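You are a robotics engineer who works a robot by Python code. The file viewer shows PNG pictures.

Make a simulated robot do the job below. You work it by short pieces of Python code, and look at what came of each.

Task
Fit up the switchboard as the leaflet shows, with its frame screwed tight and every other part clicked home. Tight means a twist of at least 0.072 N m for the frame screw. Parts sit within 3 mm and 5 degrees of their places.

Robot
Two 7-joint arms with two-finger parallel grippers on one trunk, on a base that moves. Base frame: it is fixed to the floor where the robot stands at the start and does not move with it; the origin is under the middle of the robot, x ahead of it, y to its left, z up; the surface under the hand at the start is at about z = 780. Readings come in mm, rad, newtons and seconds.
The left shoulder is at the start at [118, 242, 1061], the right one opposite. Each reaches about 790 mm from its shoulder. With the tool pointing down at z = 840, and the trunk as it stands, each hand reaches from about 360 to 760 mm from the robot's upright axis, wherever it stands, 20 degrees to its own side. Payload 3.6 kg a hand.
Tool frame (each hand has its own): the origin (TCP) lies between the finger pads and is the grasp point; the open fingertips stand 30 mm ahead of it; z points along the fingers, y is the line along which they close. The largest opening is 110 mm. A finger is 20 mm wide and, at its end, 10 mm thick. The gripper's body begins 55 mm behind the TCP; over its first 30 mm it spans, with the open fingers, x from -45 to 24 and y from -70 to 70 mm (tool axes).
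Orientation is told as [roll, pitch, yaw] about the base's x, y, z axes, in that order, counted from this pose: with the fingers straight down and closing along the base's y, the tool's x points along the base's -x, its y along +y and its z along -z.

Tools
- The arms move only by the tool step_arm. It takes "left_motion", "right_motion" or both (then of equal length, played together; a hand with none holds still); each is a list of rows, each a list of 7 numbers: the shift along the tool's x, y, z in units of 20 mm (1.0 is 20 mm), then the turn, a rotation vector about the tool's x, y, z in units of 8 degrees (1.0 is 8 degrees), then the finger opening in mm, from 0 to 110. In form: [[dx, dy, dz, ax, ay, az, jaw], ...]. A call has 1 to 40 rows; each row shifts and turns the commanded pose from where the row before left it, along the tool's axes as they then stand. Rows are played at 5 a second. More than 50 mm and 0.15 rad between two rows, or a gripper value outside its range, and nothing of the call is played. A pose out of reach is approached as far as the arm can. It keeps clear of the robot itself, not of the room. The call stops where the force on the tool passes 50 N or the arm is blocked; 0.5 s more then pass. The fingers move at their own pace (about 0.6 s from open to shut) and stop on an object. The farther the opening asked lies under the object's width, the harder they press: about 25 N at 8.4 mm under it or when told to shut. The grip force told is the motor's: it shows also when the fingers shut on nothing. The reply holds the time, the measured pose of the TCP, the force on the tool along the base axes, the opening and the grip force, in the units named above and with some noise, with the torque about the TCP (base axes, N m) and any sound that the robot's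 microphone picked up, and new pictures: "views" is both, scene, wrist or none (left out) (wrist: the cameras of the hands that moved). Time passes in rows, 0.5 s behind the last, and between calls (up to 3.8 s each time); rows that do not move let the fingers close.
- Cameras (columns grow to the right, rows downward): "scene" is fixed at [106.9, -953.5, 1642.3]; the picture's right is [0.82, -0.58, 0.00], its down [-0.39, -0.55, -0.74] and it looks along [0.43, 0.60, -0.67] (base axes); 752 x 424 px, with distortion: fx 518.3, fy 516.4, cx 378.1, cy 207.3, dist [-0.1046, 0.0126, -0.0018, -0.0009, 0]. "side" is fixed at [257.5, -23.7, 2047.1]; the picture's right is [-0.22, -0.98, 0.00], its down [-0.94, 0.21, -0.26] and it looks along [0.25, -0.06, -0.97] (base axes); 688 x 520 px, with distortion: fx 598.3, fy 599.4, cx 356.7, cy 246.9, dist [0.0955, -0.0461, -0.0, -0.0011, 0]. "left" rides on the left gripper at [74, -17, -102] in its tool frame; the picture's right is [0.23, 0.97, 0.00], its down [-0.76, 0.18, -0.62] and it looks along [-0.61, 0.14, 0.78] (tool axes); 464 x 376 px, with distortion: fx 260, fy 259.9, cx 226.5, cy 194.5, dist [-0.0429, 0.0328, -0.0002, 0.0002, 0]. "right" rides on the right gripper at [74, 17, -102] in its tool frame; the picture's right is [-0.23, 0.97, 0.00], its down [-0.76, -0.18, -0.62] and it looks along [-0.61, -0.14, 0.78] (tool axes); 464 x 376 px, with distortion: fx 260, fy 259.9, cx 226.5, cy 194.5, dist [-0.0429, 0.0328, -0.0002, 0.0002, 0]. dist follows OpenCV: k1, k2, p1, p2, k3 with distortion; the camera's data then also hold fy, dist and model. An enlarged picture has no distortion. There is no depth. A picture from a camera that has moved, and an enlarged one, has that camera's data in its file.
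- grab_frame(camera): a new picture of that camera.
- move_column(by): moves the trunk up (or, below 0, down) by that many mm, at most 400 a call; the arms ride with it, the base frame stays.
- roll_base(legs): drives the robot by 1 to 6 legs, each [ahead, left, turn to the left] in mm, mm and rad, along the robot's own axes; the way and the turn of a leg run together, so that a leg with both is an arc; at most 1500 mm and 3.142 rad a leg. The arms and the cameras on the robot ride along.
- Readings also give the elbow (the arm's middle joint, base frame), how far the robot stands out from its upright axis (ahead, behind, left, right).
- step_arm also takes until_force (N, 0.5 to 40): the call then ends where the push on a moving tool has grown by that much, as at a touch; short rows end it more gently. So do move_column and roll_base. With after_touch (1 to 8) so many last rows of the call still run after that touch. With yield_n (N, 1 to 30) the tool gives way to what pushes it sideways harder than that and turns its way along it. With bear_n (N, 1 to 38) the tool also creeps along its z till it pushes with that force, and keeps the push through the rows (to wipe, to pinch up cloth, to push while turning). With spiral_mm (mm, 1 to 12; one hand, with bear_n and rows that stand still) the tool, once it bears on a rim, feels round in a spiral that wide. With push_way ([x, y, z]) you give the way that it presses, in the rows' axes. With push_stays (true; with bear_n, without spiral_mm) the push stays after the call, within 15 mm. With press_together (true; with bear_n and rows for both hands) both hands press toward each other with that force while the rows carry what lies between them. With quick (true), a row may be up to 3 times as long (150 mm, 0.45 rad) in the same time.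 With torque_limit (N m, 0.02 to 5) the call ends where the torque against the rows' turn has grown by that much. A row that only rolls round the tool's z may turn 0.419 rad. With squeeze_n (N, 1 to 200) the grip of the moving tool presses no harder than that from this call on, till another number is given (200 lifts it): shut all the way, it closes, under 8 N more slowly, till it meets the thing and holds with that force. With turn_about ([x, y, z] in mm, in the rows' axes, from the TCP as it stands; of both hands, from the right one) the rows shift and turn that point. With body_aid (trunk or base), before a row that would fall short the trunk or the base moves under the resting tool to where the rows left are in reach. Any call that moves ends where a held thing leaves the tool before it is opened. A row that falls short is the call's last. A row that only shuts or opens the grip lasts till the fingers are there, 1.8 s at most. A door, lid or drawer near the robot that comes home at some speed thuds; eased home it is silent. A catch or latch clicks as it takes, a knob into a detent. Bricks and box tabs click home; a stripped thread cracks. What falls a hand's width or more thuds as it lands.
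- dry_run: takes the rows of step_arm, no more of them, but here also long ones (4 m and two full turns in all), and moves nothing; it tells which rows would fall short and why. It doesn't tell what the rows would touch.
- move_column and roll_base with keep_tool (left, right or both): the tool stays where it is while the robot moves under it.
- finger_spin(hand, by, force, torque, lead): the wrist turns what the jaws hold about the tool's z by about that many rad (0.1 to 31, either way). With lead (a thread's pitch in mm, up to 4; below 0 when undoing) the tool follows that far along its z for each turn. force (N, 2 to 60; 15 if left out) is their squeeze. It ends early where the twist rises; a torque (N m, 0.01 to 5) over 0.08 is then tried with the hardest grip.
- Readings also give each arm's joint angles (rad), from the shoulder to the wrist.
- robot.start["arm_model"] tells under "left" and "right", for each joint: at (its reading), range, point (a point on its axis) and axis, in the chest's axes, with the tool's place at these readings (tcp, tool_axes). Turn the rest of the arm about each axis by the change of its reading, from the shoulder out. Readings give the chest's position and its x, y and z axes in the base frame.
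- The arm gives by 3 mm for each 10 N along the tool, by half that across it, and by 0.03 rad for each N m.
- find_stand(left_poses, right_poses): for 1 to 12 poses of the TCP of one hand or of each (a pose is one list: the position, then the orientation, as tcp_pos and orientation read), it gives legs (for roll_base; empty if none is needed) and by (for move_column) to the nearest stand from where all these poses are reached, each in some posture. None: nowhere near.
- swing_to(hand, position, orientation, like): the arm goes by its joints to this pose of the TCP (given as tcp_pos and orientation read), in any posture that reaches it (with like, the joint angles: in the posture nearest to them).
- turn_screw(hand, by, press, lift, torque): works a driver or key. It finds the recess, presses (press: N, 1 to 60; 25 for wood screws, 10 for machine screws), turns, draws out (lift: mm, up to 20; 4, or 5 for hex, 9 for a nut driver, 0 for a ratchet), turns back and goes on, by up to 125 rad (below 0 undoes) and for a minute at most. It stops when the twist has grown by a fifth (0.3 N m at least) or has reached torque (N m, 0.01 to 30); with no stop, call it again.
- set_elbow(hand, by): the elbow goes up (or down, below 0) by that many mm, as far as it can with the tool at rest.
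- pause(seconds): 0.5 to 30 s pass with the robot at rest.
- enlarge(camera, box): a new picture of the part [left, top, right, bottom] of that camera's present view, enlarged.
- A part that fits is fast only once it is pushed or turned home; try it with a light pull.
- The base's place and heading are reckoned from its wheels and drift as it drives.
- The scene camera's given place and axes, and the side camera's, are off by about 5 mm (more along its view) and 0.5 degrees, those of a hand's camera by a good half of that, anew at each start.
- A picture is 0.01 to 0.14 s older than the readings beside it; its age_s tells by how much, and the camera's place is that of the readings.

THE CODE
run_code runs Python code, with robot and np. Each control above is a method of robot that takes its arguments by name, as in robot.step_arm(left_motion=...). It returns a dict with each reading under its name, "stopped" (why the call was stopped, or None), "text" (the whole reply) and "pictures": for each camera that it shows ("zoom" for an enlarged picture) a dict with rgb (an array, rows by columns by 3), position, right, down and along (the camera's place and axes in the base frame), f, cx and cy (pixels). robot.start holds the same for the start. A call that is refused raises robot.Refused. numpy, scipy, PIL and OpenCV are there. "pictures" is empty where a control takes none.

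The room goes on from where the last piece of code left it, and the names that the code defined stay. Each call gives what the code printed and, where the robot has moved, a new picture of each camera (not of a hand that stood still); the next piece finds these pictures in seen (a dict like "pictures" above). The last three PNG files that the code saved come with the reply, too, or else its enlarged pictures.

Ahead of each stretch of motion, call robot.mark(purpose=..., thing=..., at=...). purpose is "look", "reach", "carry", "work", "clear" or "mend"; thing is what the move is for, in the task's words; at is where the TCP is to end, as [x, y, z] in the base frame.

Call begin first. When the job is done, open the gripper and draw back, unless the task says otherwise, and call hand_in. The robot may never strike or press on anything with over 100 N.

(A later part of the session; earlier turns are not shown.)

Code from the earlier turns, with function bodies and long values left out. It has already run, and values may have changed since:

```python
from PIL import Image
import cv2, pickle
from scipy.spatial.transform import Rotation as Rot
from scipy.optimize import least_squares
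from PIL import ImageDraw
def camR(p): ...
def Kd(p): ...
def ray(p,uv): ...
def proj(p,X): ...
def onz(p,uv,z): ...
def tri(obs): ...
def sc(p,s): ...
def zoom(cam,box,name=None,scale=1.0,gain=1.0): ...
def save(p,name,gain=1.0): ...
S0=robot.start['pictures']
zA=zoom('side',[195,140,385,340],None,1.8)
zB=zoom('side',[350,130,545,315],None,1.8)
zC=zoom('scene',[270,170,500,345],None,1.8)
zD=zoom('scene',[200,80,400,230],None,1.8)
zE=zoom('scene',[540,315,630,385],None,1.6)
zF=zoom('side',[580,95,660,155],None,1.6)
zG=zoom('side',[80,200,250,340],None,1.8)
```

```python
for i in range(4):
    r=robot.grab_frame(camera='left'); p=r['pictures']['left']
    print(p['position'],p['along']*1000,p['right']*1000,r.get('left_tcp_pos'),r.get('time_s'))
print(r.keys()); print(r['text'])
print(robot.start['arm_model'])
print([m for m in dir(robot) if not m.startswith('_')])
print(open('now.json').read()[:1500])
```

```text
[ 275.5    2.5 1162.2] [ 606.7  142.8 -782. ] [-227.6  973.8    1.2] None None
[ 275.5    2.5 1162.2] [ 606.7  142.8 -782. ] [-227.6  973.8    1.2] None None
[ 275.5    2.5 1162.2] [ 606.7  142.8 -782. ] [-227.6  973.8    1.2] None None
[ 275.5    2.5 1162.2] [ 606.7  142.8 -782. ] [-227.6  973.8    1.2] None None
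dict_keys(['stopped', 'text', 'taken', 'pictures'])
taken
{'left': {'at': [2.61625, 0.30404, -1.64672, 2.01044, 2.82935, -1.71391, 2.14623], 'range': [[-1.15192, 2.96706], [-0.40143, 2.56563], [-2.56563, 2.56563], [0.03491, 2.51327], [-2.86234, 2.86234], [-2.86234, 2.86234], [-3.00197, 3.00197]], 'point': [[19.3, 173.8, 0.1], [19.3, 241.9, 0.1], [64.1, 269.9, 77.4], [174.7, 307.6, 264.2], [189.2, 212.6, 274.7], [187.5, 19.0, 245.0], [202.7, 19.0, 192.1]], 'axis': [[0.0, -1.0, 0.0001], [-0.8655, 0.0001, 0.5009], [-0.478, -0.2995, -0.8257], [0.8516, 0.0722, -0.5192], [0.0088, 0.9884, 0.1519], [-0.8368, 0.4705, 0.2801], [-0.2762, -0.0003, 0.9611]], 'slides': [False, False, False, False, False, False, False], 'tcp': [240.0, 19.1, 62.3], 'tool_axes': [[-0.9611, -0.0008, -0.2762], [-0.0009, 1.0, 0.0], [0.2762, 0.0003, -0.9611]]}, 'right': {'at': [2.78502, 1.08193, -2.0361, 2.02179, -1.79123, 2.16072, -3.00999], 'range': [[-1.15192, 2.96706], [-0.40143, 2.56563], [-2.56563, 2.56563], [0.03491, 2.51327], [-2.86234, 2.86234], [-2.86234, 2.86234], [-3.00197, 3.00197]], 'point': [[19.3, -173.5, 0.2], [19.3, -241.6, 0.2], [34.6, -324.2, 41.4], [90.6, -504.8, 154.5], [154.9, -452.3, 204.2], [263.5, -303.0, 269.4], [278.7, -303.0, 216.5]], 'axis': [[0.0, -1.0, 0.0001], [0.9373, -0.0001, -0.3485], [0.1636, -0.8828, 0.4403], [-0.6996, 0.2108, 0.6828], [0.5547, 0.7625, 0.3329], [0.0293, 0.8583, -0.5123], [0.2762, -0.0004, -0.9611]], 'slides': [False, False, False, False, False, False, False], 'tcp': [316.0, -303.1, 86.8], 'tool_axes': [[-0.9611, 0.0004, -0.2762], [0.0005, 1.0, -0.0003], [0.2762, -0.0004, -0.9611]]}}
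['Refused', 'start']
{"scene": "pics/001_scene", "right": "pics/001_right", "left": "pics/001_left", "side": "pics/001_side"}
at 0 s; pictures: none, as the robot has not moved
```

```python
np.set_printoptions(precision=4,suppress=True,linewidth=160)
for i in range(4):
    r=robot.pause(seconds=0.5)
    p=robot.grab_frame(camera='left')['pictures']['left']
    print(r['left_tcp_pos'],r['left_orientation'],r['right_tcp_pos'],r['robot x, y, heading'],r['chest position'],p['position'],p['along'],r['left_ft_force'])
print(r['text'])
```

```text
[348.3, 18.7, 1058.9] [0.002, 0.003, 0.003] [428.6, -303.6, 1062.0] [-4.4, 0.7, -0.003] [100.7, 1.5, 1066.4] [ 276.     2.5 1162.2] [ 0.6061  0.1432 -0.7825] [-0.6, -0.3, -0.2]
[348.0, 18.9, 1059.3] [0.001, 0.003, 0.001] [428.4, -303.6, 1062.1] [-4.4, 0.7, -0.003] [100.6, 1.6, 1066.4] [ 275.6    2.8 1162.6] [ 0.6064  0.1429 -0.7823] [-0.1, -1.1, 0.2]
[348.0, 18.9, 1059.3] [0.001, 0.003, 0.001] [428.4, -303.6, 1062.1] [-4.4, 0.7, -0.003] [100.6, 1.6, 1066.4] [ 275.6    2.8 1162.6] [ 0.6063  0.1429 -0.7823] [-0.5, 0.2, 0.6]
[348.0, 18.9, 1059.3] [0.001, 0.003, 0.001] [428.4, -303.6, 1062.1] [-4.4, 0.7, -0.003] [100.6, 1.6, 1066.4] [ 275.6    2.8 1162.6] [ 0.6063  0.1429 -0.7823] [0.2, 0.3, 0.1]
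time_s: 2.0
left_tcp_pos: [348.0, 18.9, 1059.3]
left_orientation: [0.001, 0.003, 0.001]
left_ft_force: [0.2, 0.3, 0.1]
left_mean force: [-0.2, -0.26, 0.04]
left_wrist_torque: [0.02, -0.02, 0.01]
left_grip_width: 110.0
left_grip_force: 0.1
left_joint angles: [2.616, 0.305, -1.648, 2.011, 2.831, -1.716, 2.145]
left_elbow: [340.5, 306.4, 1274.3]
right_tcp_pos: [428.4, -303.6, 1062.1]
right_orientation: [-0.001, 0.001, -0.001]
right_ft_force: [0.6, 0.5, -0.5]
right_mean force: [0.0, 0.16, -0.6]
right_wrist_torque: [0.02, 0.0, -0.02]
right_grip_width: 110.3
right_grip_force: 0.1
right_joint angles: [2.786, 1.08, -2.035, 2.021, -1.791, 2.161, -3.009]
right_elbow: [230.7, -503.6, 1189.0]
trunk travel left (down, up): [-180.0, 583.0]
robot x, y, heading: [-4.4, 0.7, -0.003]
stands out: [482.0, 270.0, 363.0, 578.0]
chest position: [100.6, 1.6, 1066.4]
chest axes: [[0.9611, 0.0, -0.2762], [0.0, 1.0, 0.0001], [0.2762, -0.0001, 0.9611]]
at 2 s; pictures: scene, side
```

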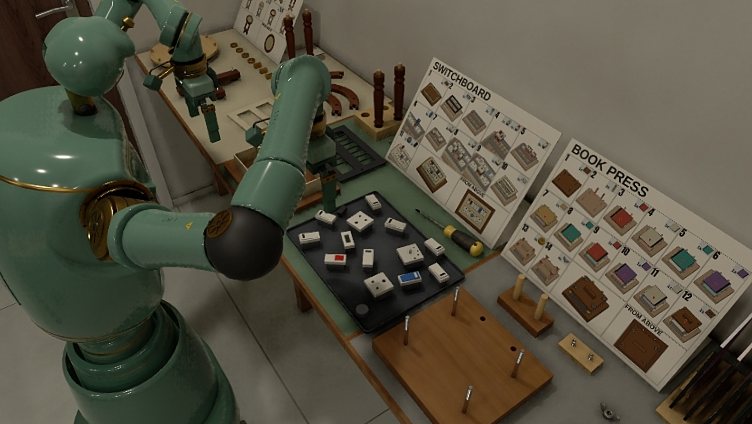

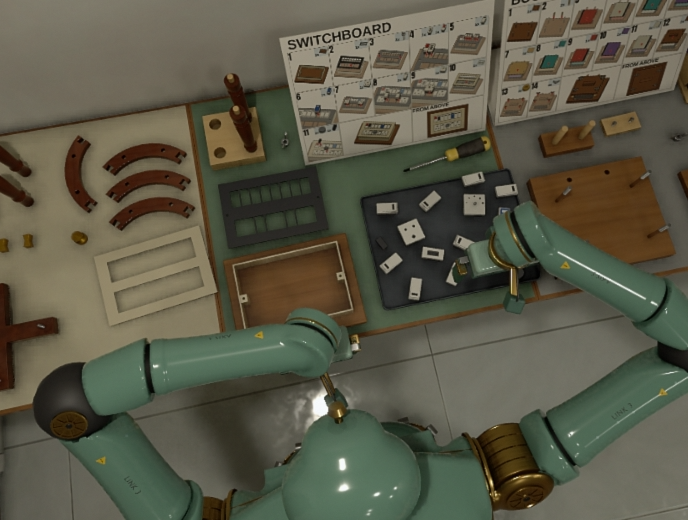

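```python
np.set_printoptions(precision=2,suppress=True,linewidth=160)
from scipy import ndimage as ndi
def gray(p): return p['rgb'].astype(float).mean(2)
def blob(p,uv,r=14,dark=True):
    g=gray(p);u,v=int(round(uv[0])),int(round(uv[1]))
    w=g[v-r:v+r+1,u-r:u+r+1]
    w=ndi.gaussian_filter(w,0.8)
    if not dark: w=-w
    lo=w[r-2:r+3,r-2:r+3].min(); hi=np.percentile(w,75)
    m=w<(lo+hi)/2
    l,n=ndi.label(m); k=l[r,r]
    if k==0: return np.array(uv,float)
    m=ndi.binary_fill_holes(l==k); c=ndi.center_of_mass(m)
    return np.array([u-r+c[1],v-r+c[0]])
zR=zoom('right',[100,20,380,260],None,2.4)
zL=zoom('left',[110,70,350,260],None,2.4)
OBS=[] # (point, camname, pic, uv, sigma_px)
def add(name,cam,p,uv,b=False,s=1.5,r=14):
    if b: uv=blob(p,uv,r); s=0.7
    q={k:v for k,v in p.items() if k!='rgb'}
    OBS.append((name,cam,q,np.array(uv,float),s))
for n,a,b,c in [('sA0',(452,533),(553,225),(782,510)),('sA1',(411,498),(569,197),(816,543)),('sA2',(451,481),(593,214),(771,557)),
                ('rg5',(798,365),(802,377),(417,656)),('rg4',(783,342),(817,363),(431,674)),('rg3',(756,331),(814,345),(456,682)),('rg2',(730,340),(798,332),(482,676))]:
    add(n,'side',zB,a,True,r=14 if n[0]=='s' else 9);add(n,'scene',zC,b,True,r=14 if n[0]=='s' else 8);add(n,'right',zR,c,True,r=14 if n[0]=='s' else 7)
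for n,b,c in [('sB0',(670,474),(324,484)),('sB1',(623,478),(335,433)),('sB2',(643,505),(287,439))]:
    add(n,'scene',zC,b,True);add(n,'right',zR,c,True)
for n,a,b,c in [('m1',(457,823),(327,283),(858,167)),('m2',(315,682),(401,183),(982,351)),('m3',(349,384),(635,141),(855,643)),('m4',(513,369),(695,217),(692,654)),('m5',(781,233),(905,332),(433,755)),('m6',(949,294),(920,447),(279,712)),('m7',(685,553),(604,347),(542,491))]:
    add(n,'side',zB,a,True,r=22);add(n,'scene',zC,b,True,r=18);add(n,'right',zR,c,True,r=26)
add('bossR','side',zA,(850,631),True,r=10);add('bossR','left',zL,(198,503),True,r=13)
add('bossL','side',zA,(402,734),True,r=10);add('bossL','left',zL,(787,609),True,r=13)
add('bFR','side',zA,(834,467));add('bFR','left',zL,(161,666))
add('bFL','side',zA,(350,578));add('bFL','left',zL,(748,758))
add('bNR','side',zA,(910,793));add('bNR','left',zL,(175,285))
add('bNL','scene',zD,(348,377));add('bNL','left',zL,(901,432))
add('fNR','side',zA,(797,411));add('fNR','scene',zD,(882,514));add('fNR','left',zL,(207,680),s=6)
add('fNL','side',zA,(331,500));add('fNL','left',zL,(712,763),s=3)
add('fFR','side',zA,(738,122));add('fFR','scene',zD,(1114,417))
add('fFL','side',zA,(285,208));add('fFL','scene',zD,(900,232))
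add('fhR','side',zA,(746,267),True,r=10);add('fhR','scene',zD,(990,454),True,r=10)
add('cNL','side',zG,(259,829));add('cNL','scene',zD,(314,176))
add('cFL','side',zG,(156,376));add('cFL','scene',zD,(529,91))
add('cNR','side',zG,(953,608));add('cNR','left',zL,(870,625))
add('scr1','scene',zE,(490,243),s=3);add('scr1','side',zF,(486,376),s=3)
add('scr2','scene',zE,(652,378),s=3);add('scr2','side',zF,(715,324),s=3)
add('blk1','scene',zE,(459,169),s=3);add('blk1','side',zF,(302,335),s=3)
add('blk2','scene',zE,(657,536),s=3);add('blk2','side',zF,(835,443),s=3)
add('blk3','scene',zE,(342,263),s=3);add('blk3','side',zF,(382,548),s=3)
add('blk4','scene',zE,(774,433),s=3);add('blk4','side',zF,(752,233),s=3)
add('tip','scene',zC,(805,171),s=3);add('tip','side',zB,(400,205),s=3);add('tip','right',zR,(749,750),s=3)
CAL={c:np.zeros(6) for c in ['side','scene','left','right']}
def corr(p,c):
    # c: shift and turn in the camera's own axes
    q=dict(p);R=camR(p); 
    U,_,Vt=np.linalg.svd(R);R=U@Vt
    q['position']=p['position']+c[:3]@R
    Rn=Rot.from_rotvec(c[3:]/1000).as_matrix().T@R
    q['right'],q['down'],q['along']=Rn
    return q
def BA(extra=None):
    names=sorted(set(o[0] for o in OBS)); idx={n:i for i,n in enumerate(names)}
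    X0=np.array([tri([(corr(o[2],CAL[o[1]]),o[3]) for o in OBS if o[0]==n])[0] for n in names])
    cams=list(CAL)
    sig={'side':[4,4,7,7,7,7],'scene':[4,4,7,7,7,7],'left':[2,2,3,4,4,4],'right':[2,2,3,4,4,4]}
    def f(x):
        C={c:x[6*i:6*i+6] for i,c in enumerate(cams)};X=x[24:].reshape(-1,3)
        r=[C[c]/np.array(sig[c]) for c in cams]
        for n,c,p,uv,s in OBS: r.append((proj(corr(p,C[c]),X[idx[n]])[0]-uv)/s)
        if extra: r.append(np.array(extra({n:X[i] for n,i in idx.items()})))
        return np.concatenate(r)
    s=least_squares(f,np.r_[np.concatenate([CAL[c] for c in cams]),X0.ravel()],loss='soft_l1',f_scale=2)
    for i,c in enumerate(cams): CAL[c]=s.x[6*i:6*i+6]
    P={n:s.x[24:].reshape(-1,3)[i] for n,i in idx.items()}
    res=s.fun[24:24+2*len(OBS)].reshape(-1,2)
    print('rms',np.sqrt((res**2).mean()),[(OBS[i][0],OBS[i][1],res[i].round(1)) for i in range(len(OBS)) if np.abs(res[i]).max()>2.5])
    return P
def level(P):
    r=[]
    for grp in (['sA0','sA1','sA2','sB0','sB1','sB2','rg2','rg3','rg4','rg5'],['m%d'%i for i in range(1,8)],['bFR','bFL','bNR','bNL'],['fNR','fNL','fFR','fFL','fhR'],['cNL','cFL','cNR'],['blk1','blk2','blk3','blk4']):
        z=np.array([P[g][2] for g in grp]); r+=list((z-z.mean())/0.3)
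    return r
P=BA(level)
print(CAL)
for n in P: print(n,P[n])
```

```text
rms 0.3021467203174872 []
{'side': array([ 1.09, -0.04, -2.44, -0.79,  5.29,  0.63]), 'scene': array([-0.56, -3.03,  4.43,  3.29,  6.08,  2.78]), 'left': array([ 0.93, -0.02,  2.91, -1.19,  0.81,  2.56]), 'right': array([-1.73,  0.01, -1.27, -0.17, -0.56, -9.72])}
bFL [586.29 158.46 840.79]
bFR [588.78 -63.   840.7 ]
bNL [437.88 157.25 840.72]
bNR [438.75 -63.8  840.8 ]
blk1 [ 746.65 -708.76  796.72]
blk2 [ 708.8  -788.34  796.75]
blk3 [ 707.35 -709.37  796.71]
blk4 [ 747.91 -787.72  796.73]
bossL [511.92 147.08 841.51]
bossR [514.81 -54.31 839.1 ]
cFL [680.34 444.46 792.85]
cNL [526.63 429.59 792.83]
cNR [548.48 205.47 792.8 ]
fFL [784.56 164.   795.38]
fFR [780.58 -56.18 795.34]
fNL [637.32 166.73 795.36]
fNR [632.6  -53.47 795.38]
fhR [707.71 -44.07 795.38]
m1 [ 446.39 -196.71  823.21]
m2 [ 516.98 -153.87  823.22]
m3 [ 641.33 -198.44  823.21]
m4 [ 632.25 -269.28  823.19]
m5 [ 667.77 -398.44  823.18]
m6 [ 624.51 -461.33  823.18]
m7 [ 537.44 -318.04  823.22]
rg2 [ 625.98 -364.1   819.54]
rg3 [ 627.1  -376.28  819.52]
rg4 [ 620.21 -386.49  819.58]
rg5 [ 608.5  -389.74  819.54]
sA0 [ 568.43 -225.78  819.57]
sA1 [ 587.22 -212.62  819.56]
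sA2 [ 590.68 -231.25  819.56]
sB0 [ 517.54 -402.04  819.51]
sB1 [ 497.67 -390.75  819.51]
sB2 [ 495.92 -409.59  819.53]
scr1 [ 727.51 -728.25  810.26]
scr2 [ 728.27 -768.04  810.26]
tip [ 728.68 -245.18  789.52]
at 2 s; pictures: 038_zoom.png, 039_zoom.png
```

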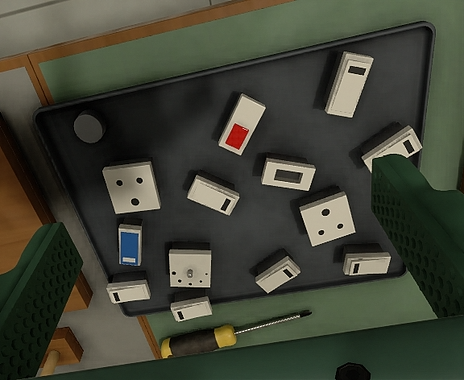

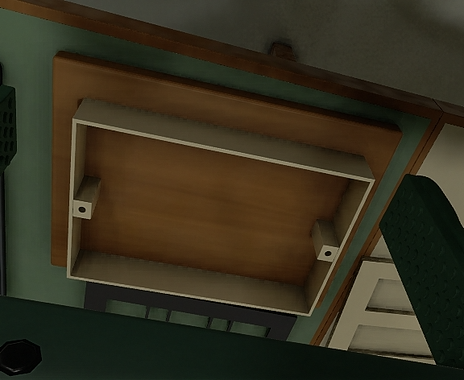

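```python
def C(p,cam): return corr(p,CAL[cam])
def ortho(p,c,z,half,res=0.25,ang=0.,grid=10,gain=1.3,name=None,lab=True):
    # picture: up = +x (rotated by ang), right = -y ; half=(hx,hy)
    hx,hy=half; n_r=int(2*hx/res); n_c=int(2*hy/res)
    a=hx-(np.arange(n_r)+.5)*res; b=hy-(np.arange(n_c)+.5)*res
    A,B=np.meshgrid(a,b,indexing='ij')
    ca,sa=np.cos(ang),np.sin(ang)
    X=np.stack([c[0]+A*ca-B*sa,c[1]+A*sa+B*ca,np.full_like(A,z)],-1).reshape(-1,3)
    uv=fproj(p,X).reshape(n_r,n_c,2).astype(np.float32)
    im=cv2.remap(p['rgb'],uv[...,0],uv[...,1],cv2.INTER_CUBIC)
    if name:
        o=Image.fromarray((255*(im/255.)**(1/gain)).astype(np.uint8));d=ImageDraw.Draw(o)
        if grid:
            for t in np.arange(-int(hx/grid)*grid,hx,grid):
                y=(hx-t)/res; d.line([(0,y),(8,y)],fill=(255,255,0)); d.text((10,y-5),'%g'%t,fill=(255,255,0))
                for s in np.arange(-int(hy/grid)*grid,hy,grid):
                    x=(hy-s)/res; d.ellipse([x-1,y-1,x+1,y+1],fill=(255,0,0))
            for s in np.arange(-int(hy/grid)*grid,hy,grid):
                x=(hy-s)/res; d.line([(x,0),(x,8)],fill=(255,255,0)); d.text((x-8,10),'%g'%s,fill=(255,255,0))
        o.save(name)
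    return im
def fproj(p,X):
    K,d=Kd(p); c=(X-p['position'])@np.linalg.inv(camR(p))
    x=c[:,0]/c[:,2];y=c[:,1]/c[:,2];r2=x*x+y*y
    k=1+d[0]*r2+d[1]*r2*r2+d[4]*r2**3
    xd=x*k+2*d[2]*x*y+d[3]*(r2+2*x*x); yd=y*k+d[2]*(r2+2*y*y)+2*d[3]*x*y
    return np.c_[K[0,0]*xd+K[0,2],K[1,1]*yd+K[1,2]]
fc=(P['fFL']+P['fFR']+P['fNL']+P['fNR'])/4
v=(P['fFL']-P['fFR'])+(P['fNL']-P['fNR']); fa=np.arctan2(-v[0],v[1]); print(fc,np.degrees(fa))
z=zoom('side',[210,160,335,255])
ortho(C(z,'side'),fc,fc[2],(85,120),0.2,fa,name='a.png',gain=1.8)
zoom('scene',[320,120,392,185],'b.png',1.6,1.8)
zoom('left',[140,190,350,260],'c.png',2.6,1.8)
```

```text
[708.76  55.27 795.37] -1.1323254684435267
at 2 s; pictures: a.png, b.png, c.png
```

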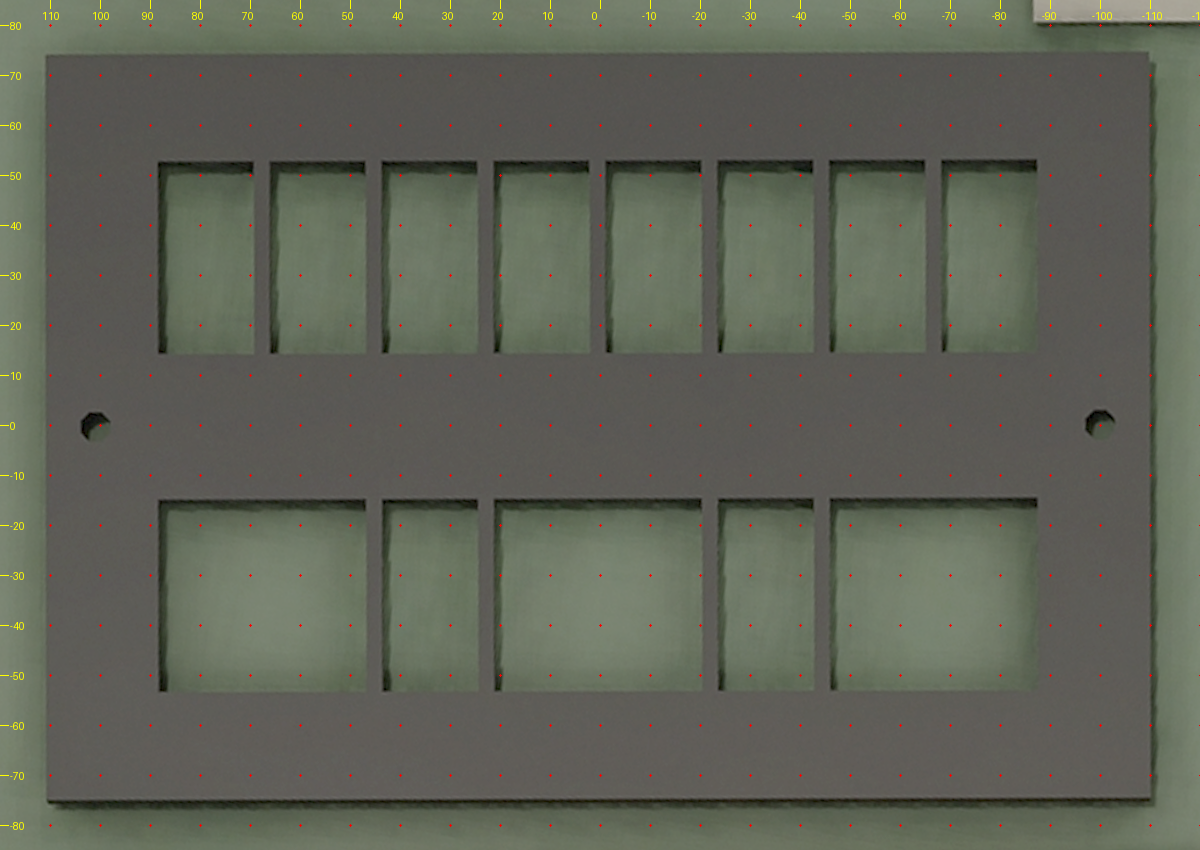

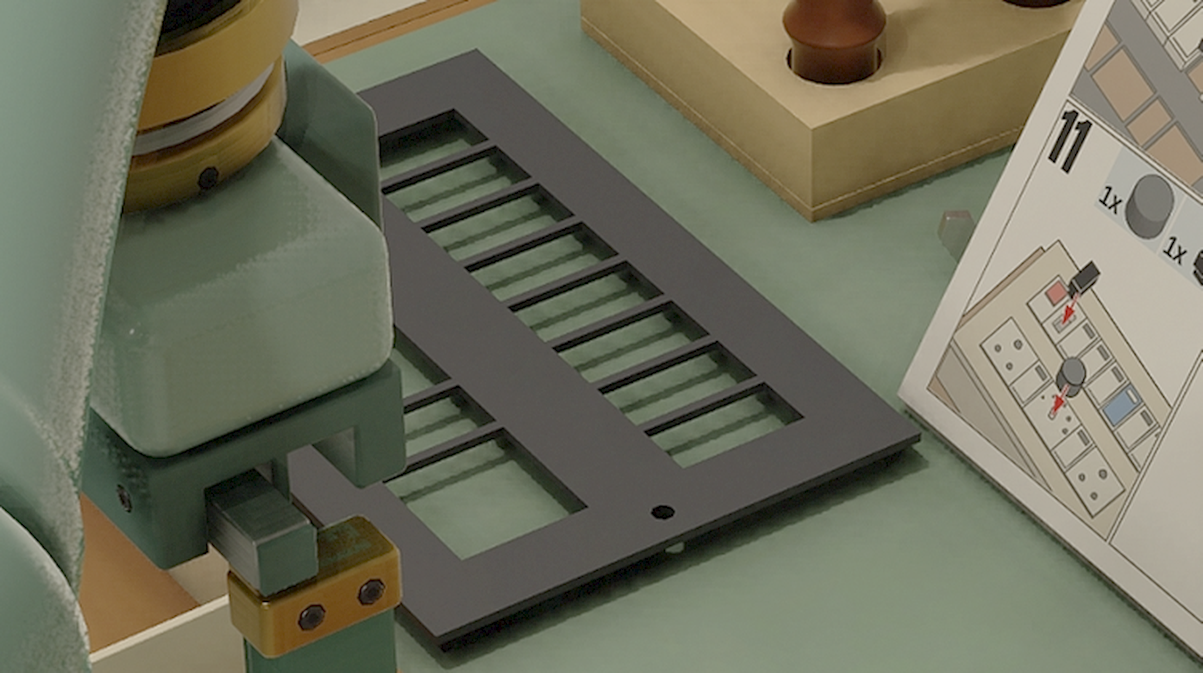

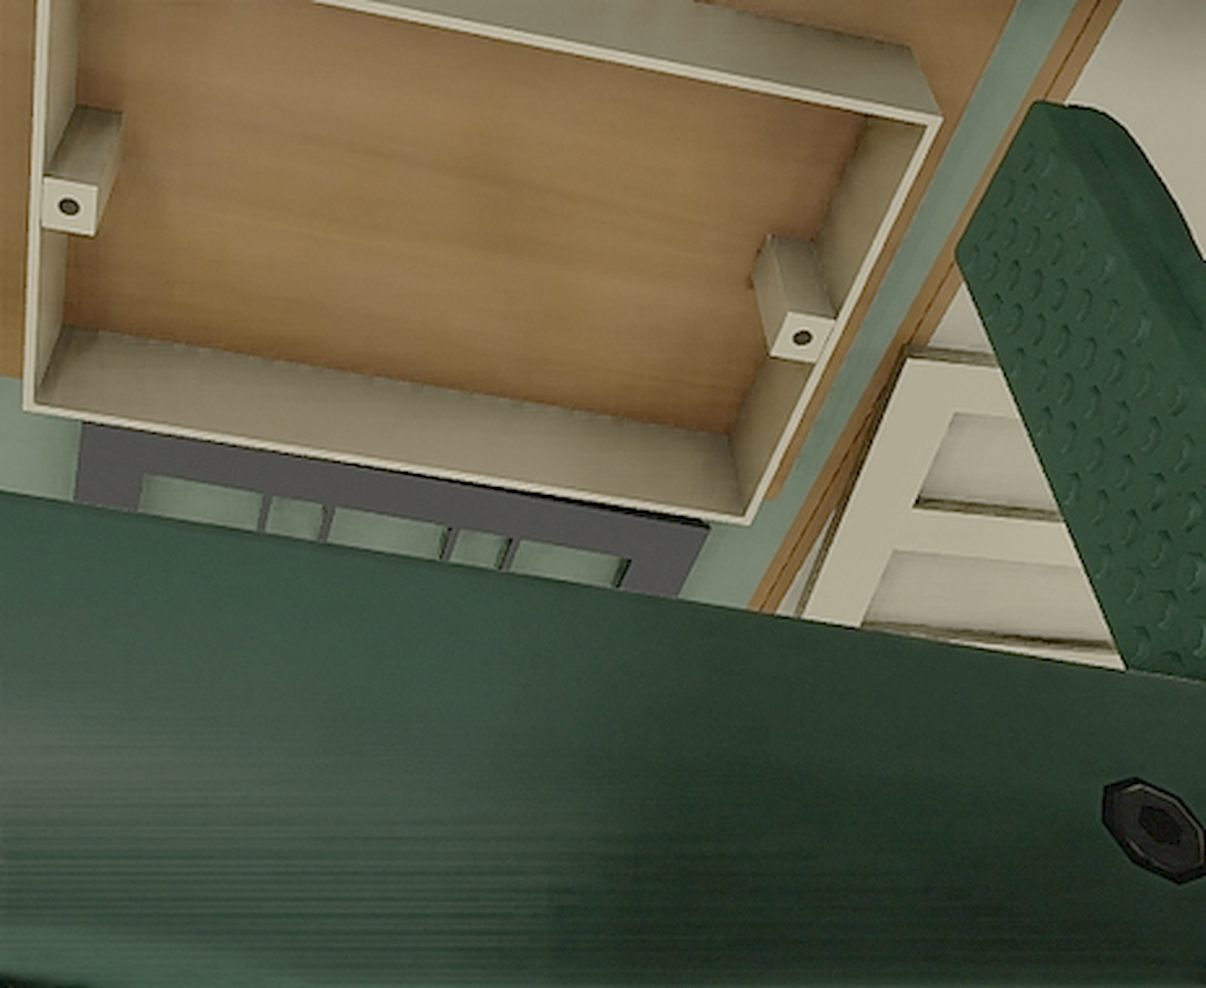

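```python
def fs(l=None,r=None):
    kw={}
    if l: kw['left_poses']=l
    if r: kw['right_poses']=r
    try:
        o=robot.find_stand(**kw); print(o['text']); return o
    except robot.Refused as e: print('REF',e)
fs(l=[[681,55,815,0,0,0],[681,55,900,0,0,0],[486,47,865,0,0,0]])
fs(r=[[728,-768,830,0,0,-0.7]])
fs(r=[[728,-768,830,0,0,-0.7],[728,-728,830,0,0,-0.7],[513,-54,875,0,0,0.5]])
fs(r=[[728,-768,830,0,0,-0.7],[728,-728,830,0,0,-0.7],[513,-54,875,0,0,0.5],[513,147,875,0,0,0.8]])
fs(l=[[681,55,815,0,0,0],[486,47,865,0,0,0],[615,325,815,0,0,0]],r=[[728,-768,830,0,0,-0.7],[728,-728,830,0,0,-0.7],[513,-54,875,0,0,0.5],[513,147,875,0,0,0.8]])
fs(r=[[547,125,870,0,0,1.57],[479,125,870,0,0,1.57],[479,-32,870,0,0,1.57],[547,-32,870,0,0,1.57],[446,-197,840,0,0,-1.57],[660,-400,840,0,0,0],[735,-380,815,0,0,1.57]])
fs(r=[[547,125,870,0,0,-1.57],[479,125,870,0,0,-1.57],[479,-32,870,0,0,-1.57],[547,-32,870,0,0,-1.57],[446,-197,840,0,0,-1.57],[660,-400,840,0,0,0],[735,-380,815,0,0,-1.57]])
```

```text
legs: [[150.0, 0.0, 0.0]]
by: 0.0
legs: [[300.0, -225.0, 0.0]]
by: 100.0
legs: [[150.0, -300.0, 0.0], [0.0, 0.0, 0.262]]
by: 0.0
legs: [[225.0, -300.0, 0.0], [0.0, 0.0, 1.047]]
by: 0.0
legs: [[225.0, -150.0, 0.0], [0.0, 0.0, 0.524]]
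by: 100.0
legs: [[150.0, 0.0, 0.0]]
by: 100.0
legs: [[150.0, 0.0, 0.0]]
by: 100.0
at 2 s; pictures: scene, side
```

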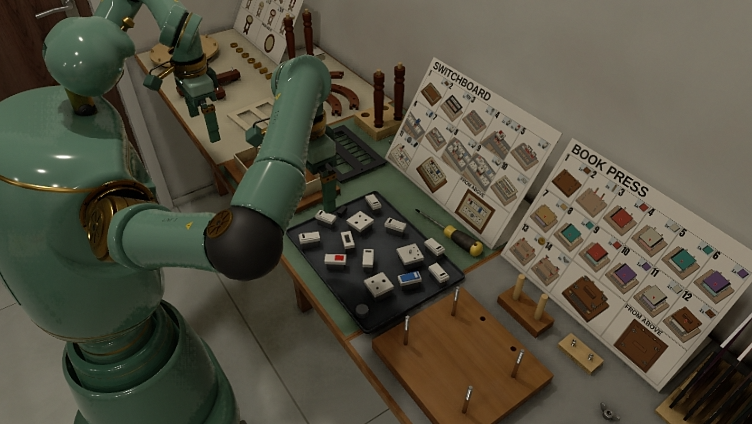

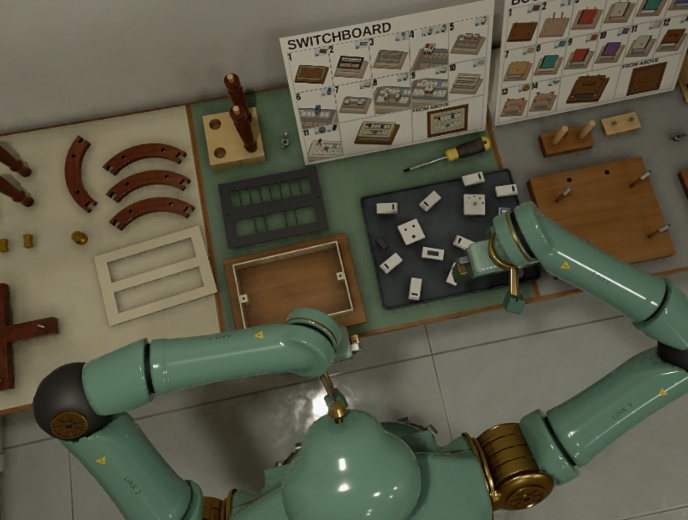

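```python
AM=robot.start['arm_model']
def rotm(ax,a):
    ax=np.asarray(ax,float);ax=ax/np.linalg.norm(ax);K=np.array([[0,-ax[2],ax[1]],[ax[2],0,-ax[0]],[-ax[1],ax[0],0]])
    return np.eye(3)+np.sin(a)*K+(1-np.cos(a))*K@K
def FK(h,q,full=False):
    m=AM[h];R=np.eye(3);t=np.zeros(3);pts=[];axs=[]
    for i in range(7):
        p=np.array(m['point'][i]);a=np.array(m['axis'][i])
        pts.append(R@p+t);axs.append(R@a)
        Ri=rotm(a,q[i]-m['at'][i]); t=t+R@(p-Ri@p); R=R@Ri
    T=R@np.array(m['tcp'])+t; A=R@np.array(m['tool_axes']).T
    return (T,A,np.array(pts),np.array(axs)) if full else (T,A)
R0=np.diag([-1.,1,-1])
def ori2R(o): return Rot.from_euler('xyz',o).as_matrix()@R0
def R2ori(R): return Rot.from_matrix(R@R0).as_euler('xyz')
def Ryaw(deg): return ori2R([0,0,np.radians(deg)])
r=robot.pause(seconds=0.5); LAST=r
for h in ['left','right']:
    T,A=FK(h,r[h+'_joint angles']);Cx=np.array(r['chest axes']).T
    print(Cx@T+r['chest position'],r[h+'_tcp_pos'],R2ori(Cx@A))
sd=C(S0['side'],'side');sn=C(S0['scene'],'scene')
print('edge',onz(sd,[(420,325),(530,303),(230,360),(10,412)],783))
print('legs',onz(C(zL,'left'),[(680,103)],0),onz(C(S0['left'],'left'),[(90,45),(257,90)],0),onz(sn,[(305,312),(222,197)],0))
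zoom('scene',[0,180,420,424],'a.png',1.6,1.8)
zoom('side',[150,280,688,520],'b.png',1.6,1.8)
```

```text
[ 348.56   21.43 1059.69] [348.0, 18.9, 1059.3] [ 0.  0. -0.]
[ 428.45 -301.09 1063.3 ] [428.4, -303.6, 1062.1] [-0. -0. -0.]
edge [[ 386.03 -197.53  783.  ]
 [ 380.75 -436.67  783.  ]
 [ 403.52  204.22  783.  ]
 [ 403.18  638.29  783.  ]]
legs [[575.15 211.76   0.  ]] [[ 563.95 -478.31    0.  ]
 [ 583.05  214.94    0.  ]] [[ 583.63  192.6     0.  ]
 [ 593.13 1022.06    0.  ]]
at 3 s; pictures: scene, side, a.png, b.png
```

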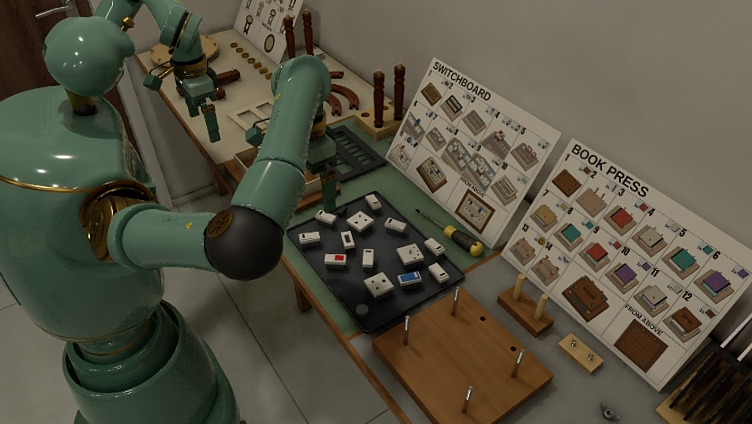

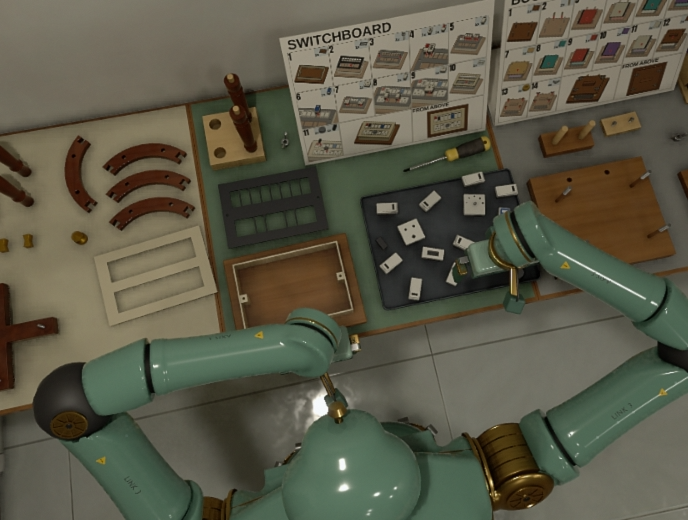

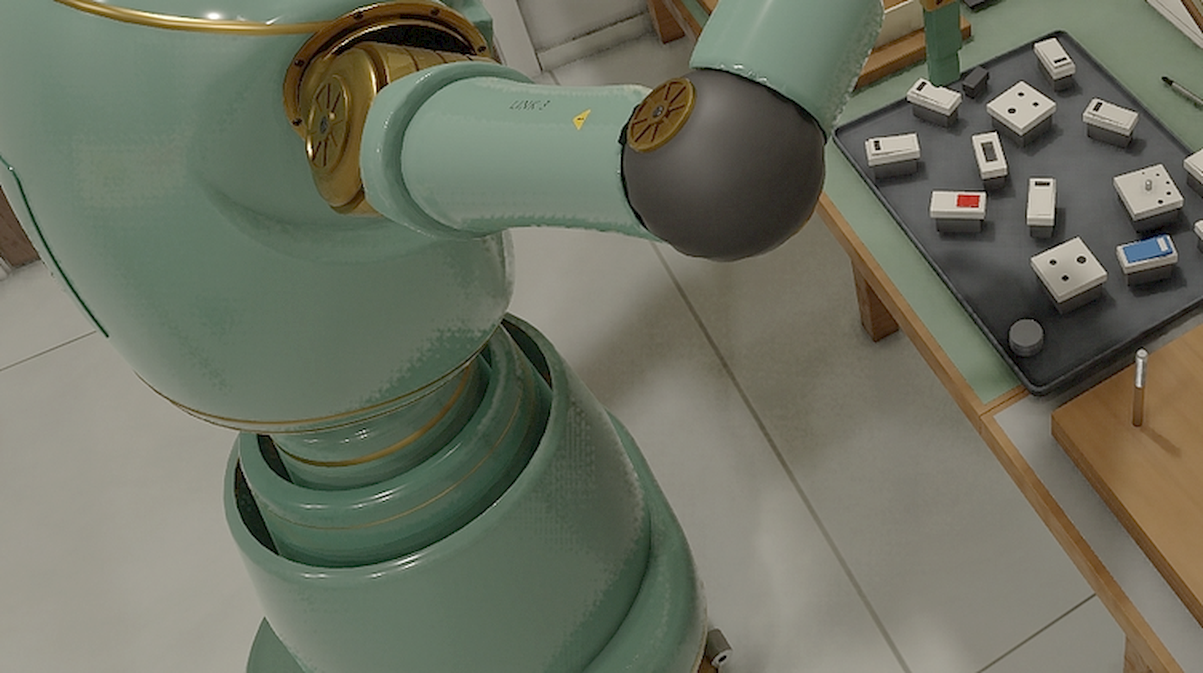

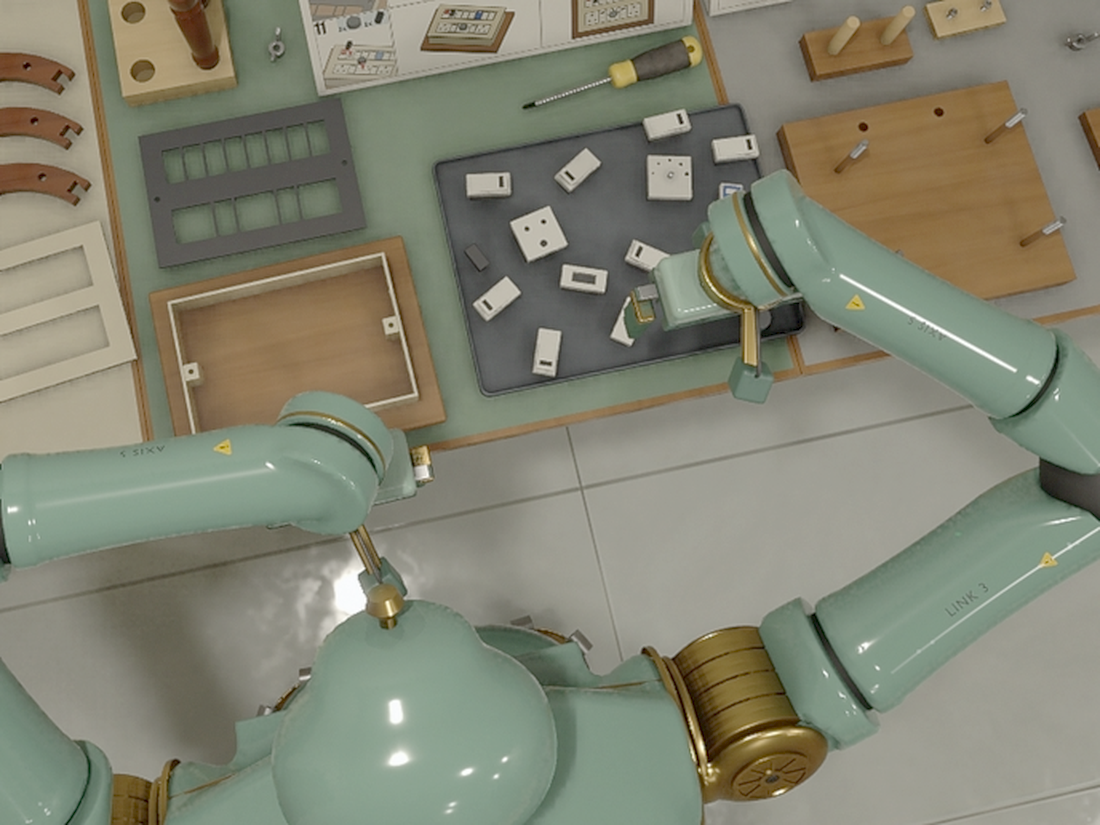

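```python
from scipy.spatial.transform import Slerp
def pose(h,r=None):
    r=r or LAST
    return np.array(r[h+'_tcp_pos'],float),ori2R(r[h+'_orientation'])
def rows_from(poses,p0,Rr,jaws):
    rows=[];p=np.array(p0,float);R=Rr.copy()
    for (pp,RR),j in zip(poses,jaws):
        d=R.T@(pp-p); w=Rot.from_matrix(R.T@RR).as_rotvec()
        rows.append([*(d/20),*(np.degrees(w)/8),float(np.clip(j,0,110))]);p=np.array(pp,float);R=RR
    return [[float(x) for x in r] for r in rows]
def line(p0,Ra,p1,Rb,step=45,astep=0.14,n=None):
    w=Rot.from_matrix(Ra.T@Rb).as_rotvec()
    n=n or max(1,int(np.ceil(max(np.linalg.norm(np.array(p1)-p0)/step,np.linalg.norm(w)/astep))))
    return [(p0+(np.array(p1)-p0)*t,Ra@Rot.from_rotvec(w*t).as_matrix()) for t in np.arange(1,n+1)/n]
def dry(h,ps,jaw=110):
    p,R=pose(h); rows=rows_from(ps,p,R,[jaw]*len(ps))
    try:
        o=robot.dry_run(**{h+'_motion':rows}); print(o['text']); return o
    except robot.Refused as e: print('REF',e)
p,R=pose('left')
o=dry('left',line(p,R,[681,55,900],Ryaw(0))+[(np.array([681,55,815.]),Ryaw(0))])
print(o.keys())
p,R=pose('right')
o=dry('right',line(p,R,[728,-728,900],Ryaw(-40))+[(np.array([728,-728,830.]),Ryaw(-40))])
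o=dry('right',line(p,R,[547,125,900],Ryaw(-90))+[(np.array([547,125,870.]),Ryaw(-90))])
```

```text
every row is in reach
dict_keys(['stopped', 'text', 'every row is in reach', 'pictures'])
right hand would fall short: row 1, 2, 3, 4, 5, 6, 7, 8, 9, 10, 11, 12, 13, 14 (row 1: joint 1, 7 at its end (1 is at the shoulder); short by 21.0 mm and 0.017 rad; no clear posture reaches the last pose from here; it does with the base 141.0 mm ahead and -141.0 to the left and the trunk moved by -150.0; with body_aid the robot looks for a place from which the rows are in reach)
every row is in reach
at 3 s; pictures: scene, side
```

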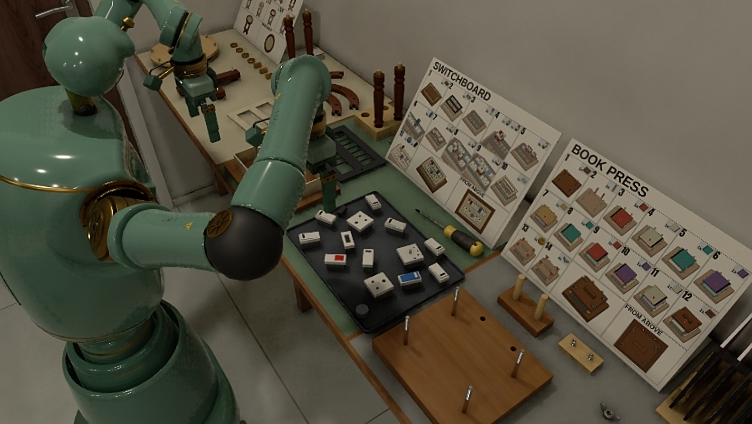

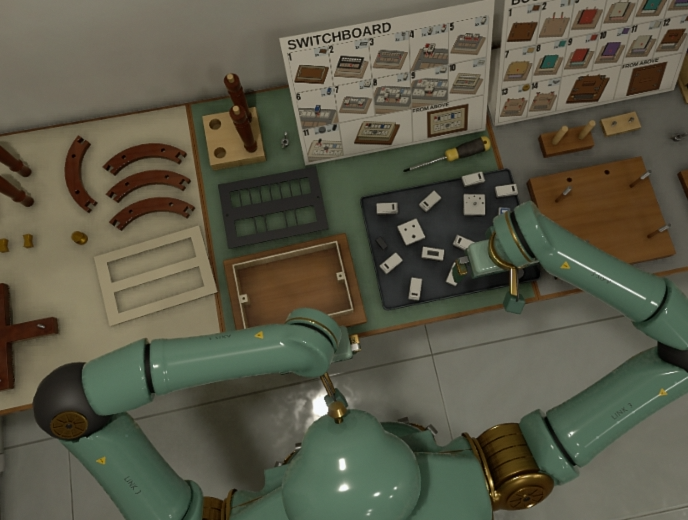

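```python
import time
CH0=(np.array([105.0,0.9,1066.4]),np.array(LAST['chest axes']).T)
def chest_of(stand):
    Rz=rotm([0,0,1],np.radians(stand[2])); return Rz@CH0[0]+np.array([stand[0],stand[1],0]),Rz@CH0[1]
def chest_now(r=None):
    r=r or LAST; return np.array(r['chest position'],float),np.array(r['chest axes']).T
def IK(h,p,R,q0,ch,it=60,ns=0.05):
    lo,hi=np.array(AM[h]['range']).T; q=np.array(q0,float)
    pt=ch[1].T@(np.array(p)-ch[0]);Rt=ch[1].T@R
    for k in range(it):
        T,A,pts,axs=FK(h,q,True)
        e=np.r_[(pt-T)/300,Rot.from_matrix(Rt@A.T).as_rotvec()]
        J=np.vstack([np.cross(axs,T-pts).T/300,axs.T])
        u=(q-(lo+hi)/2)/((hi-lo)/2); g=-u**5
        Jp=J.T@np.linalg.inv(J@J.T+1e-3*np.eye(6))
        dq=Jp@e+(ns if k<it-8 else 0)*(np.eye(7)-Jp@J)@g
        n=np.abs(dq).max(); 
        if n>0.3:dq*=0.3/n
        q=np.clip(q+dq,lo,hi)
    T,A,pts,axs=FK(h,q,True)
    err=np.linalg.norm(pt-T)+300*np.linalg.norm(Rot.from_matrix(Rt@A.T).as_rotvec())
    return q,err,ch[1]@pts[3]+ch[0]
def follow(h,ps,q0,ch,it=14):
    q=q0;worst=0
    for p,R in ps:
        q,e,el=IK(h,p,R,q,ch,it);worst=max(worst,e)
    return q,worst,el
# torso silhouette from the scene camera
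zs=zoom('scene',[0,180,420,424],None,1.6)
for uv in [(512,280),(500,325),(555,380),(640,490)]:
    p=C(zs,'scene');v=ray(p,uv)[0];t=-p['position'][1]/v[1];print('front',p['position']+t*v)
qR=np.array(LAST['right_joint angles']);qL=np.array(LAST['left_joint angles'])
for st in [(106,-183,20),(130,-180,15),(150,-160,10),(100,-220,30),(130,-200,20)]:
    ch=chest_of(st);print('stand',st)
    T,A=FK('right',qR);p0=ch[1]@T+ch[0];Ra=ch[1]@A;q=qR
    for nm,p1,y in [('scr2',(728,-768,900),-100),('scr2',(728,-768,828),-100),('holeL',(512,147,900),-40),('holeL',(512,147,865),-40),('drv',(738,-350,815),-90)]:
        ps=line(p0,Ra,p1,Ryaw(y));q,e,el=follow('right',ps,q,ch);p0,Ra=ps[-1];print('  R',nm,q,round(e,1),el.round())
    T,A=FK('left',qL);p0=ch[1]@T+ch[0];Ra=ch[1]@A;q=qL
    for nm,p1,y in [('frame',(681,55,815),0),('box',(486,47,865),0)]:
        ps=line(p0,Ra,p1,Ryaw(y));q,e,el=follow('left',ps,q,ch);p0,Ra=ps[-1];print('  L',nm,q,round(e,1),el.round())
```

```text
front [144.21  -0.   656.99]
front [118.45  -0.   607.08]
front [143.     0.   495.33]
front [178.14   0.   244.98]
stand (106, -183, 20)
  R scr2 [ 2.    1.44 -1.62  0.69 -2.3   2.02 -2.47] 0.0 [ 474. -630. 1070.]
  R scr2 [ 1.73  1.43 -1.64  0.68 -1.97  1.74 -2.33] 0.0 [ 476. -629. 1051.]
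  R holeL [ 2.   -0.36 -1.67  1.   -1.95  1.84 -1.33] 0.0 [ 520. -142. 1099.]
  R holeL [ 1.93 -0.36 -1.71  1.   -1.97  1.77 -1.29] 0.0 [ 521. -141. 1079.]
  R drv [ 1.93  1.11 -1.86  1.71 -2.05  1.62 -1.11] 0.0 [ 550. -561. 1067.]
  L frame [ 1.75  0.11 -1.59  1.07  2.06 -1.81  1.19] 0.0 [ 430.  198. 1029.]
  L box [ 1.92  0.52 -1.67  2.1   2.15 -1.8   1.79] 0.0 [ 362.  307. 1078.]
stand (130, -180, 15)
  R scr2 [ 2.06  1.42 -1.72  0.86 -2.25  2.   -2.36] 0.0 [ 462. -655. 1072.]
  R scr2 [ 1.82  1.41 -1.72  0.85 -1.98  1.72 -2.23] 0.0 [ 464. -654. 1054.]
  R holeL [ 2.01 -0.4  -1.67  0.93 -1.94  1.84 -1.34] 83.7 [ 537. -166. 1102.]
  R holeL [ 1.92 -0.4  -1.69  0.94 -1.99  1.79 -1.31] 84.7 [ 539. -166. 1077.]
  R drv [ 1.93  1.   -1.86  1.74 -2.04  1.61 -1.05] 0.0 [ 561. -570. 1069.]
  L frame [ 1.78  0.34 -1.65  1.39  2.07 -1.76  1.34] 0.0 [ 460.  239. 1039.]
  L box [ 1.97  0.67 -1.72  2.29  2.13 -1.75  1.89] 0.0 [ 394.  320. 1087.]
stand (150, -160, 10)
  R scr2 [ 2.08  1.33 -1.8   0.84 -2.17  1.96 -2.36] 0.0 [ 464. -650. 1078.]
  R scr2 [ 1.84  1.33 -1.76  0.83 -1.97  1.71 -2.25] 0.0 [ 467. -649. 1055.]
  R holeL [ 2.02 -0.4  -1.65  1.01 -1.93  1.82 -1.3 ] 125.3 [ 556. -182. 1106.]
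  R holeL [ 1.92 -0.4  -1.68  1.01 -2.    1.79 -1.27] 127.2 [ 559. -181. 1078.]
  R drv [ 1.94  0.93 -1.87  1.75 -2.03  1.6  -1.05] 10.7 [ 560. -569. 1071.]
  L frame [ 1.82  0.49 -1.7   1.62  2.06 -1.71  1.48] 0.0 [ 492.  271. 1047.]
  L box [ 2.    0.74 -1.75  2.44  2.11 -1.72  2.04] 0.0 [ 440.  330. 1094.]
stand (100, -220, 30)
  R scr2 [ 1.44  1.75 -1.2   0.88 -2.13  1.94 -2.36] 27.7 [ 465. -647. 1082.]
  R scr2 [ 1.45  1.72 -1.5   0.87 -1.8   1.63 -2.23] 0.0 [ 471. -645. 1070.]
  R holeL [ 1.95 -0.19 -1.62  1.07 -2.06  1.9  -1.27] 0.0 [ 543. -141. 1090.]
  R holeL [ 1.89 -0.19 -1.66  1.07 -2.06  1.82 -1.23] 0.0 [ 544. -140. 1071.]
  R drv [ 1.89  1.34 -1.8   1.82 -2.11  1.66 -1.06] 0.0 [ 562. -574. 1059.]
  L frame [ 1.72 -0.3  -1.5   0.45  1.99 -1.83  0.8 ] 0.0 [ 395.   92. 1027.]
  L box [ 1.85  0.36 -1.59  1.88  2.17 -1.89  1.61] 0.0 [ 307.  274. 1060.]
stand (130, -200, 20)
  R scr2 [ 1.92  1.59 -1.53  1.   -2.32  2.05 -2.33] 0.0 [ 457. -670. 1064.]
  R scr2 [ 1.76  1.58 -1.65  0.99 -2.    1.71 -2.17] 0.0 [ 459. -669. 1057.]
  R holeL [ 2.   -0.4  -1.67  0.93 -1.95  1.84 -1.31] 34.4 [ 534. -151. 1099.]
  R holeL [ 1.92 -0.4  -1.7   0.94 -1.98  1.79 -1.28] 35.2 [ 537. -150. 1077.]
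  R drv [ 1.94  1.11 -1.86  1.82 -2.07  1.62 -1.  ] 0.0 [ 573. -580. 1067.]
  L frame [ 1.76  0.22 -1.62  1.25  2.07 -1.79  1.24] 0.0 [ 440.  214. 1033.]
  L box [ 1.94  0.61 -1.69  2.2   2.14 -1.78  1.79] 0.0 [ 365.  309. 1082.]
at 3 s; pictures: 059_zoom.png
```

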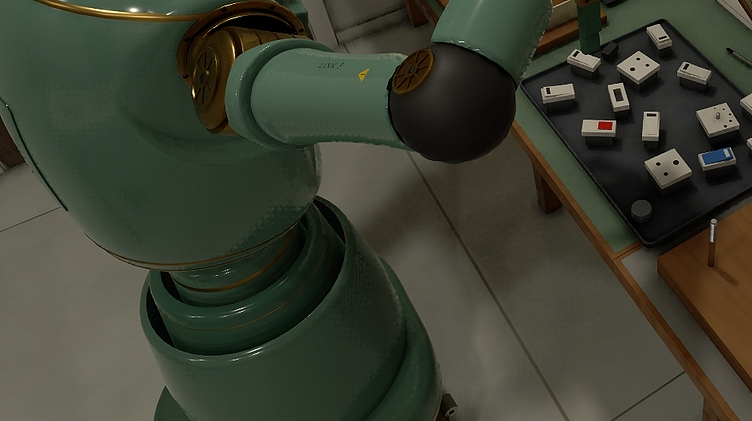

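```python
robot.mark(purpose='reach',thing='frame',at=[425,-103,1059])
LAST=robot.roll_base(legs=[[61,-257,0.352]])
print(LAST['text'])
```

```text
time_s: 4.9
left_tcp_pos: [424.1, -96.2, 1059.5]
left_orientation: [0.0, 0.002, 0.361]
left_ft_force: [0.9, 0.3, -0.1]
left_wrist_torque: [0.01, 0.0, 0.03]
left_grip_width: 110.0
left_grip_force: 0.0
left_joint angles: [2.616, 0.304, -1.648, 2.011, 2.829, -1.714, 2.147]
left_elbow: [315.4, 171.2, 1270.8]
right_tcp_pos: [612.4, -371.1, 1061.7]
right_orientation: [0.0, 0.002, 0.361]
right_ft_force: [-0.2, -0.3, 0.3]
right_wrist_torque: [0.01, 0.0, -0.02]
right_grip_width: 110.3
right_grip_force: 0.1
right_joint angles: [2.786, 1.082, -2.037, 2.021, -1.792, 2.162, -3.011]
right_elbow: [497.5, -629.8, 1192.4]
trunk travel left (down, up): [-180.0, 583.0]
robot x, y, heading: [103.2, -238.8, 0.357]
stands out: [482.0, 304.0, 363.0, 578.0]
chest position: [198.4, -202.3, 1066.1]
chest axes: [[0.8992, 0.3395, -0.276], [-0.3532, 0.9355, -0.0001], [0.2582, 0.0976, 0.9611]]
at 5 s; pictures: scene, right, left, side
```

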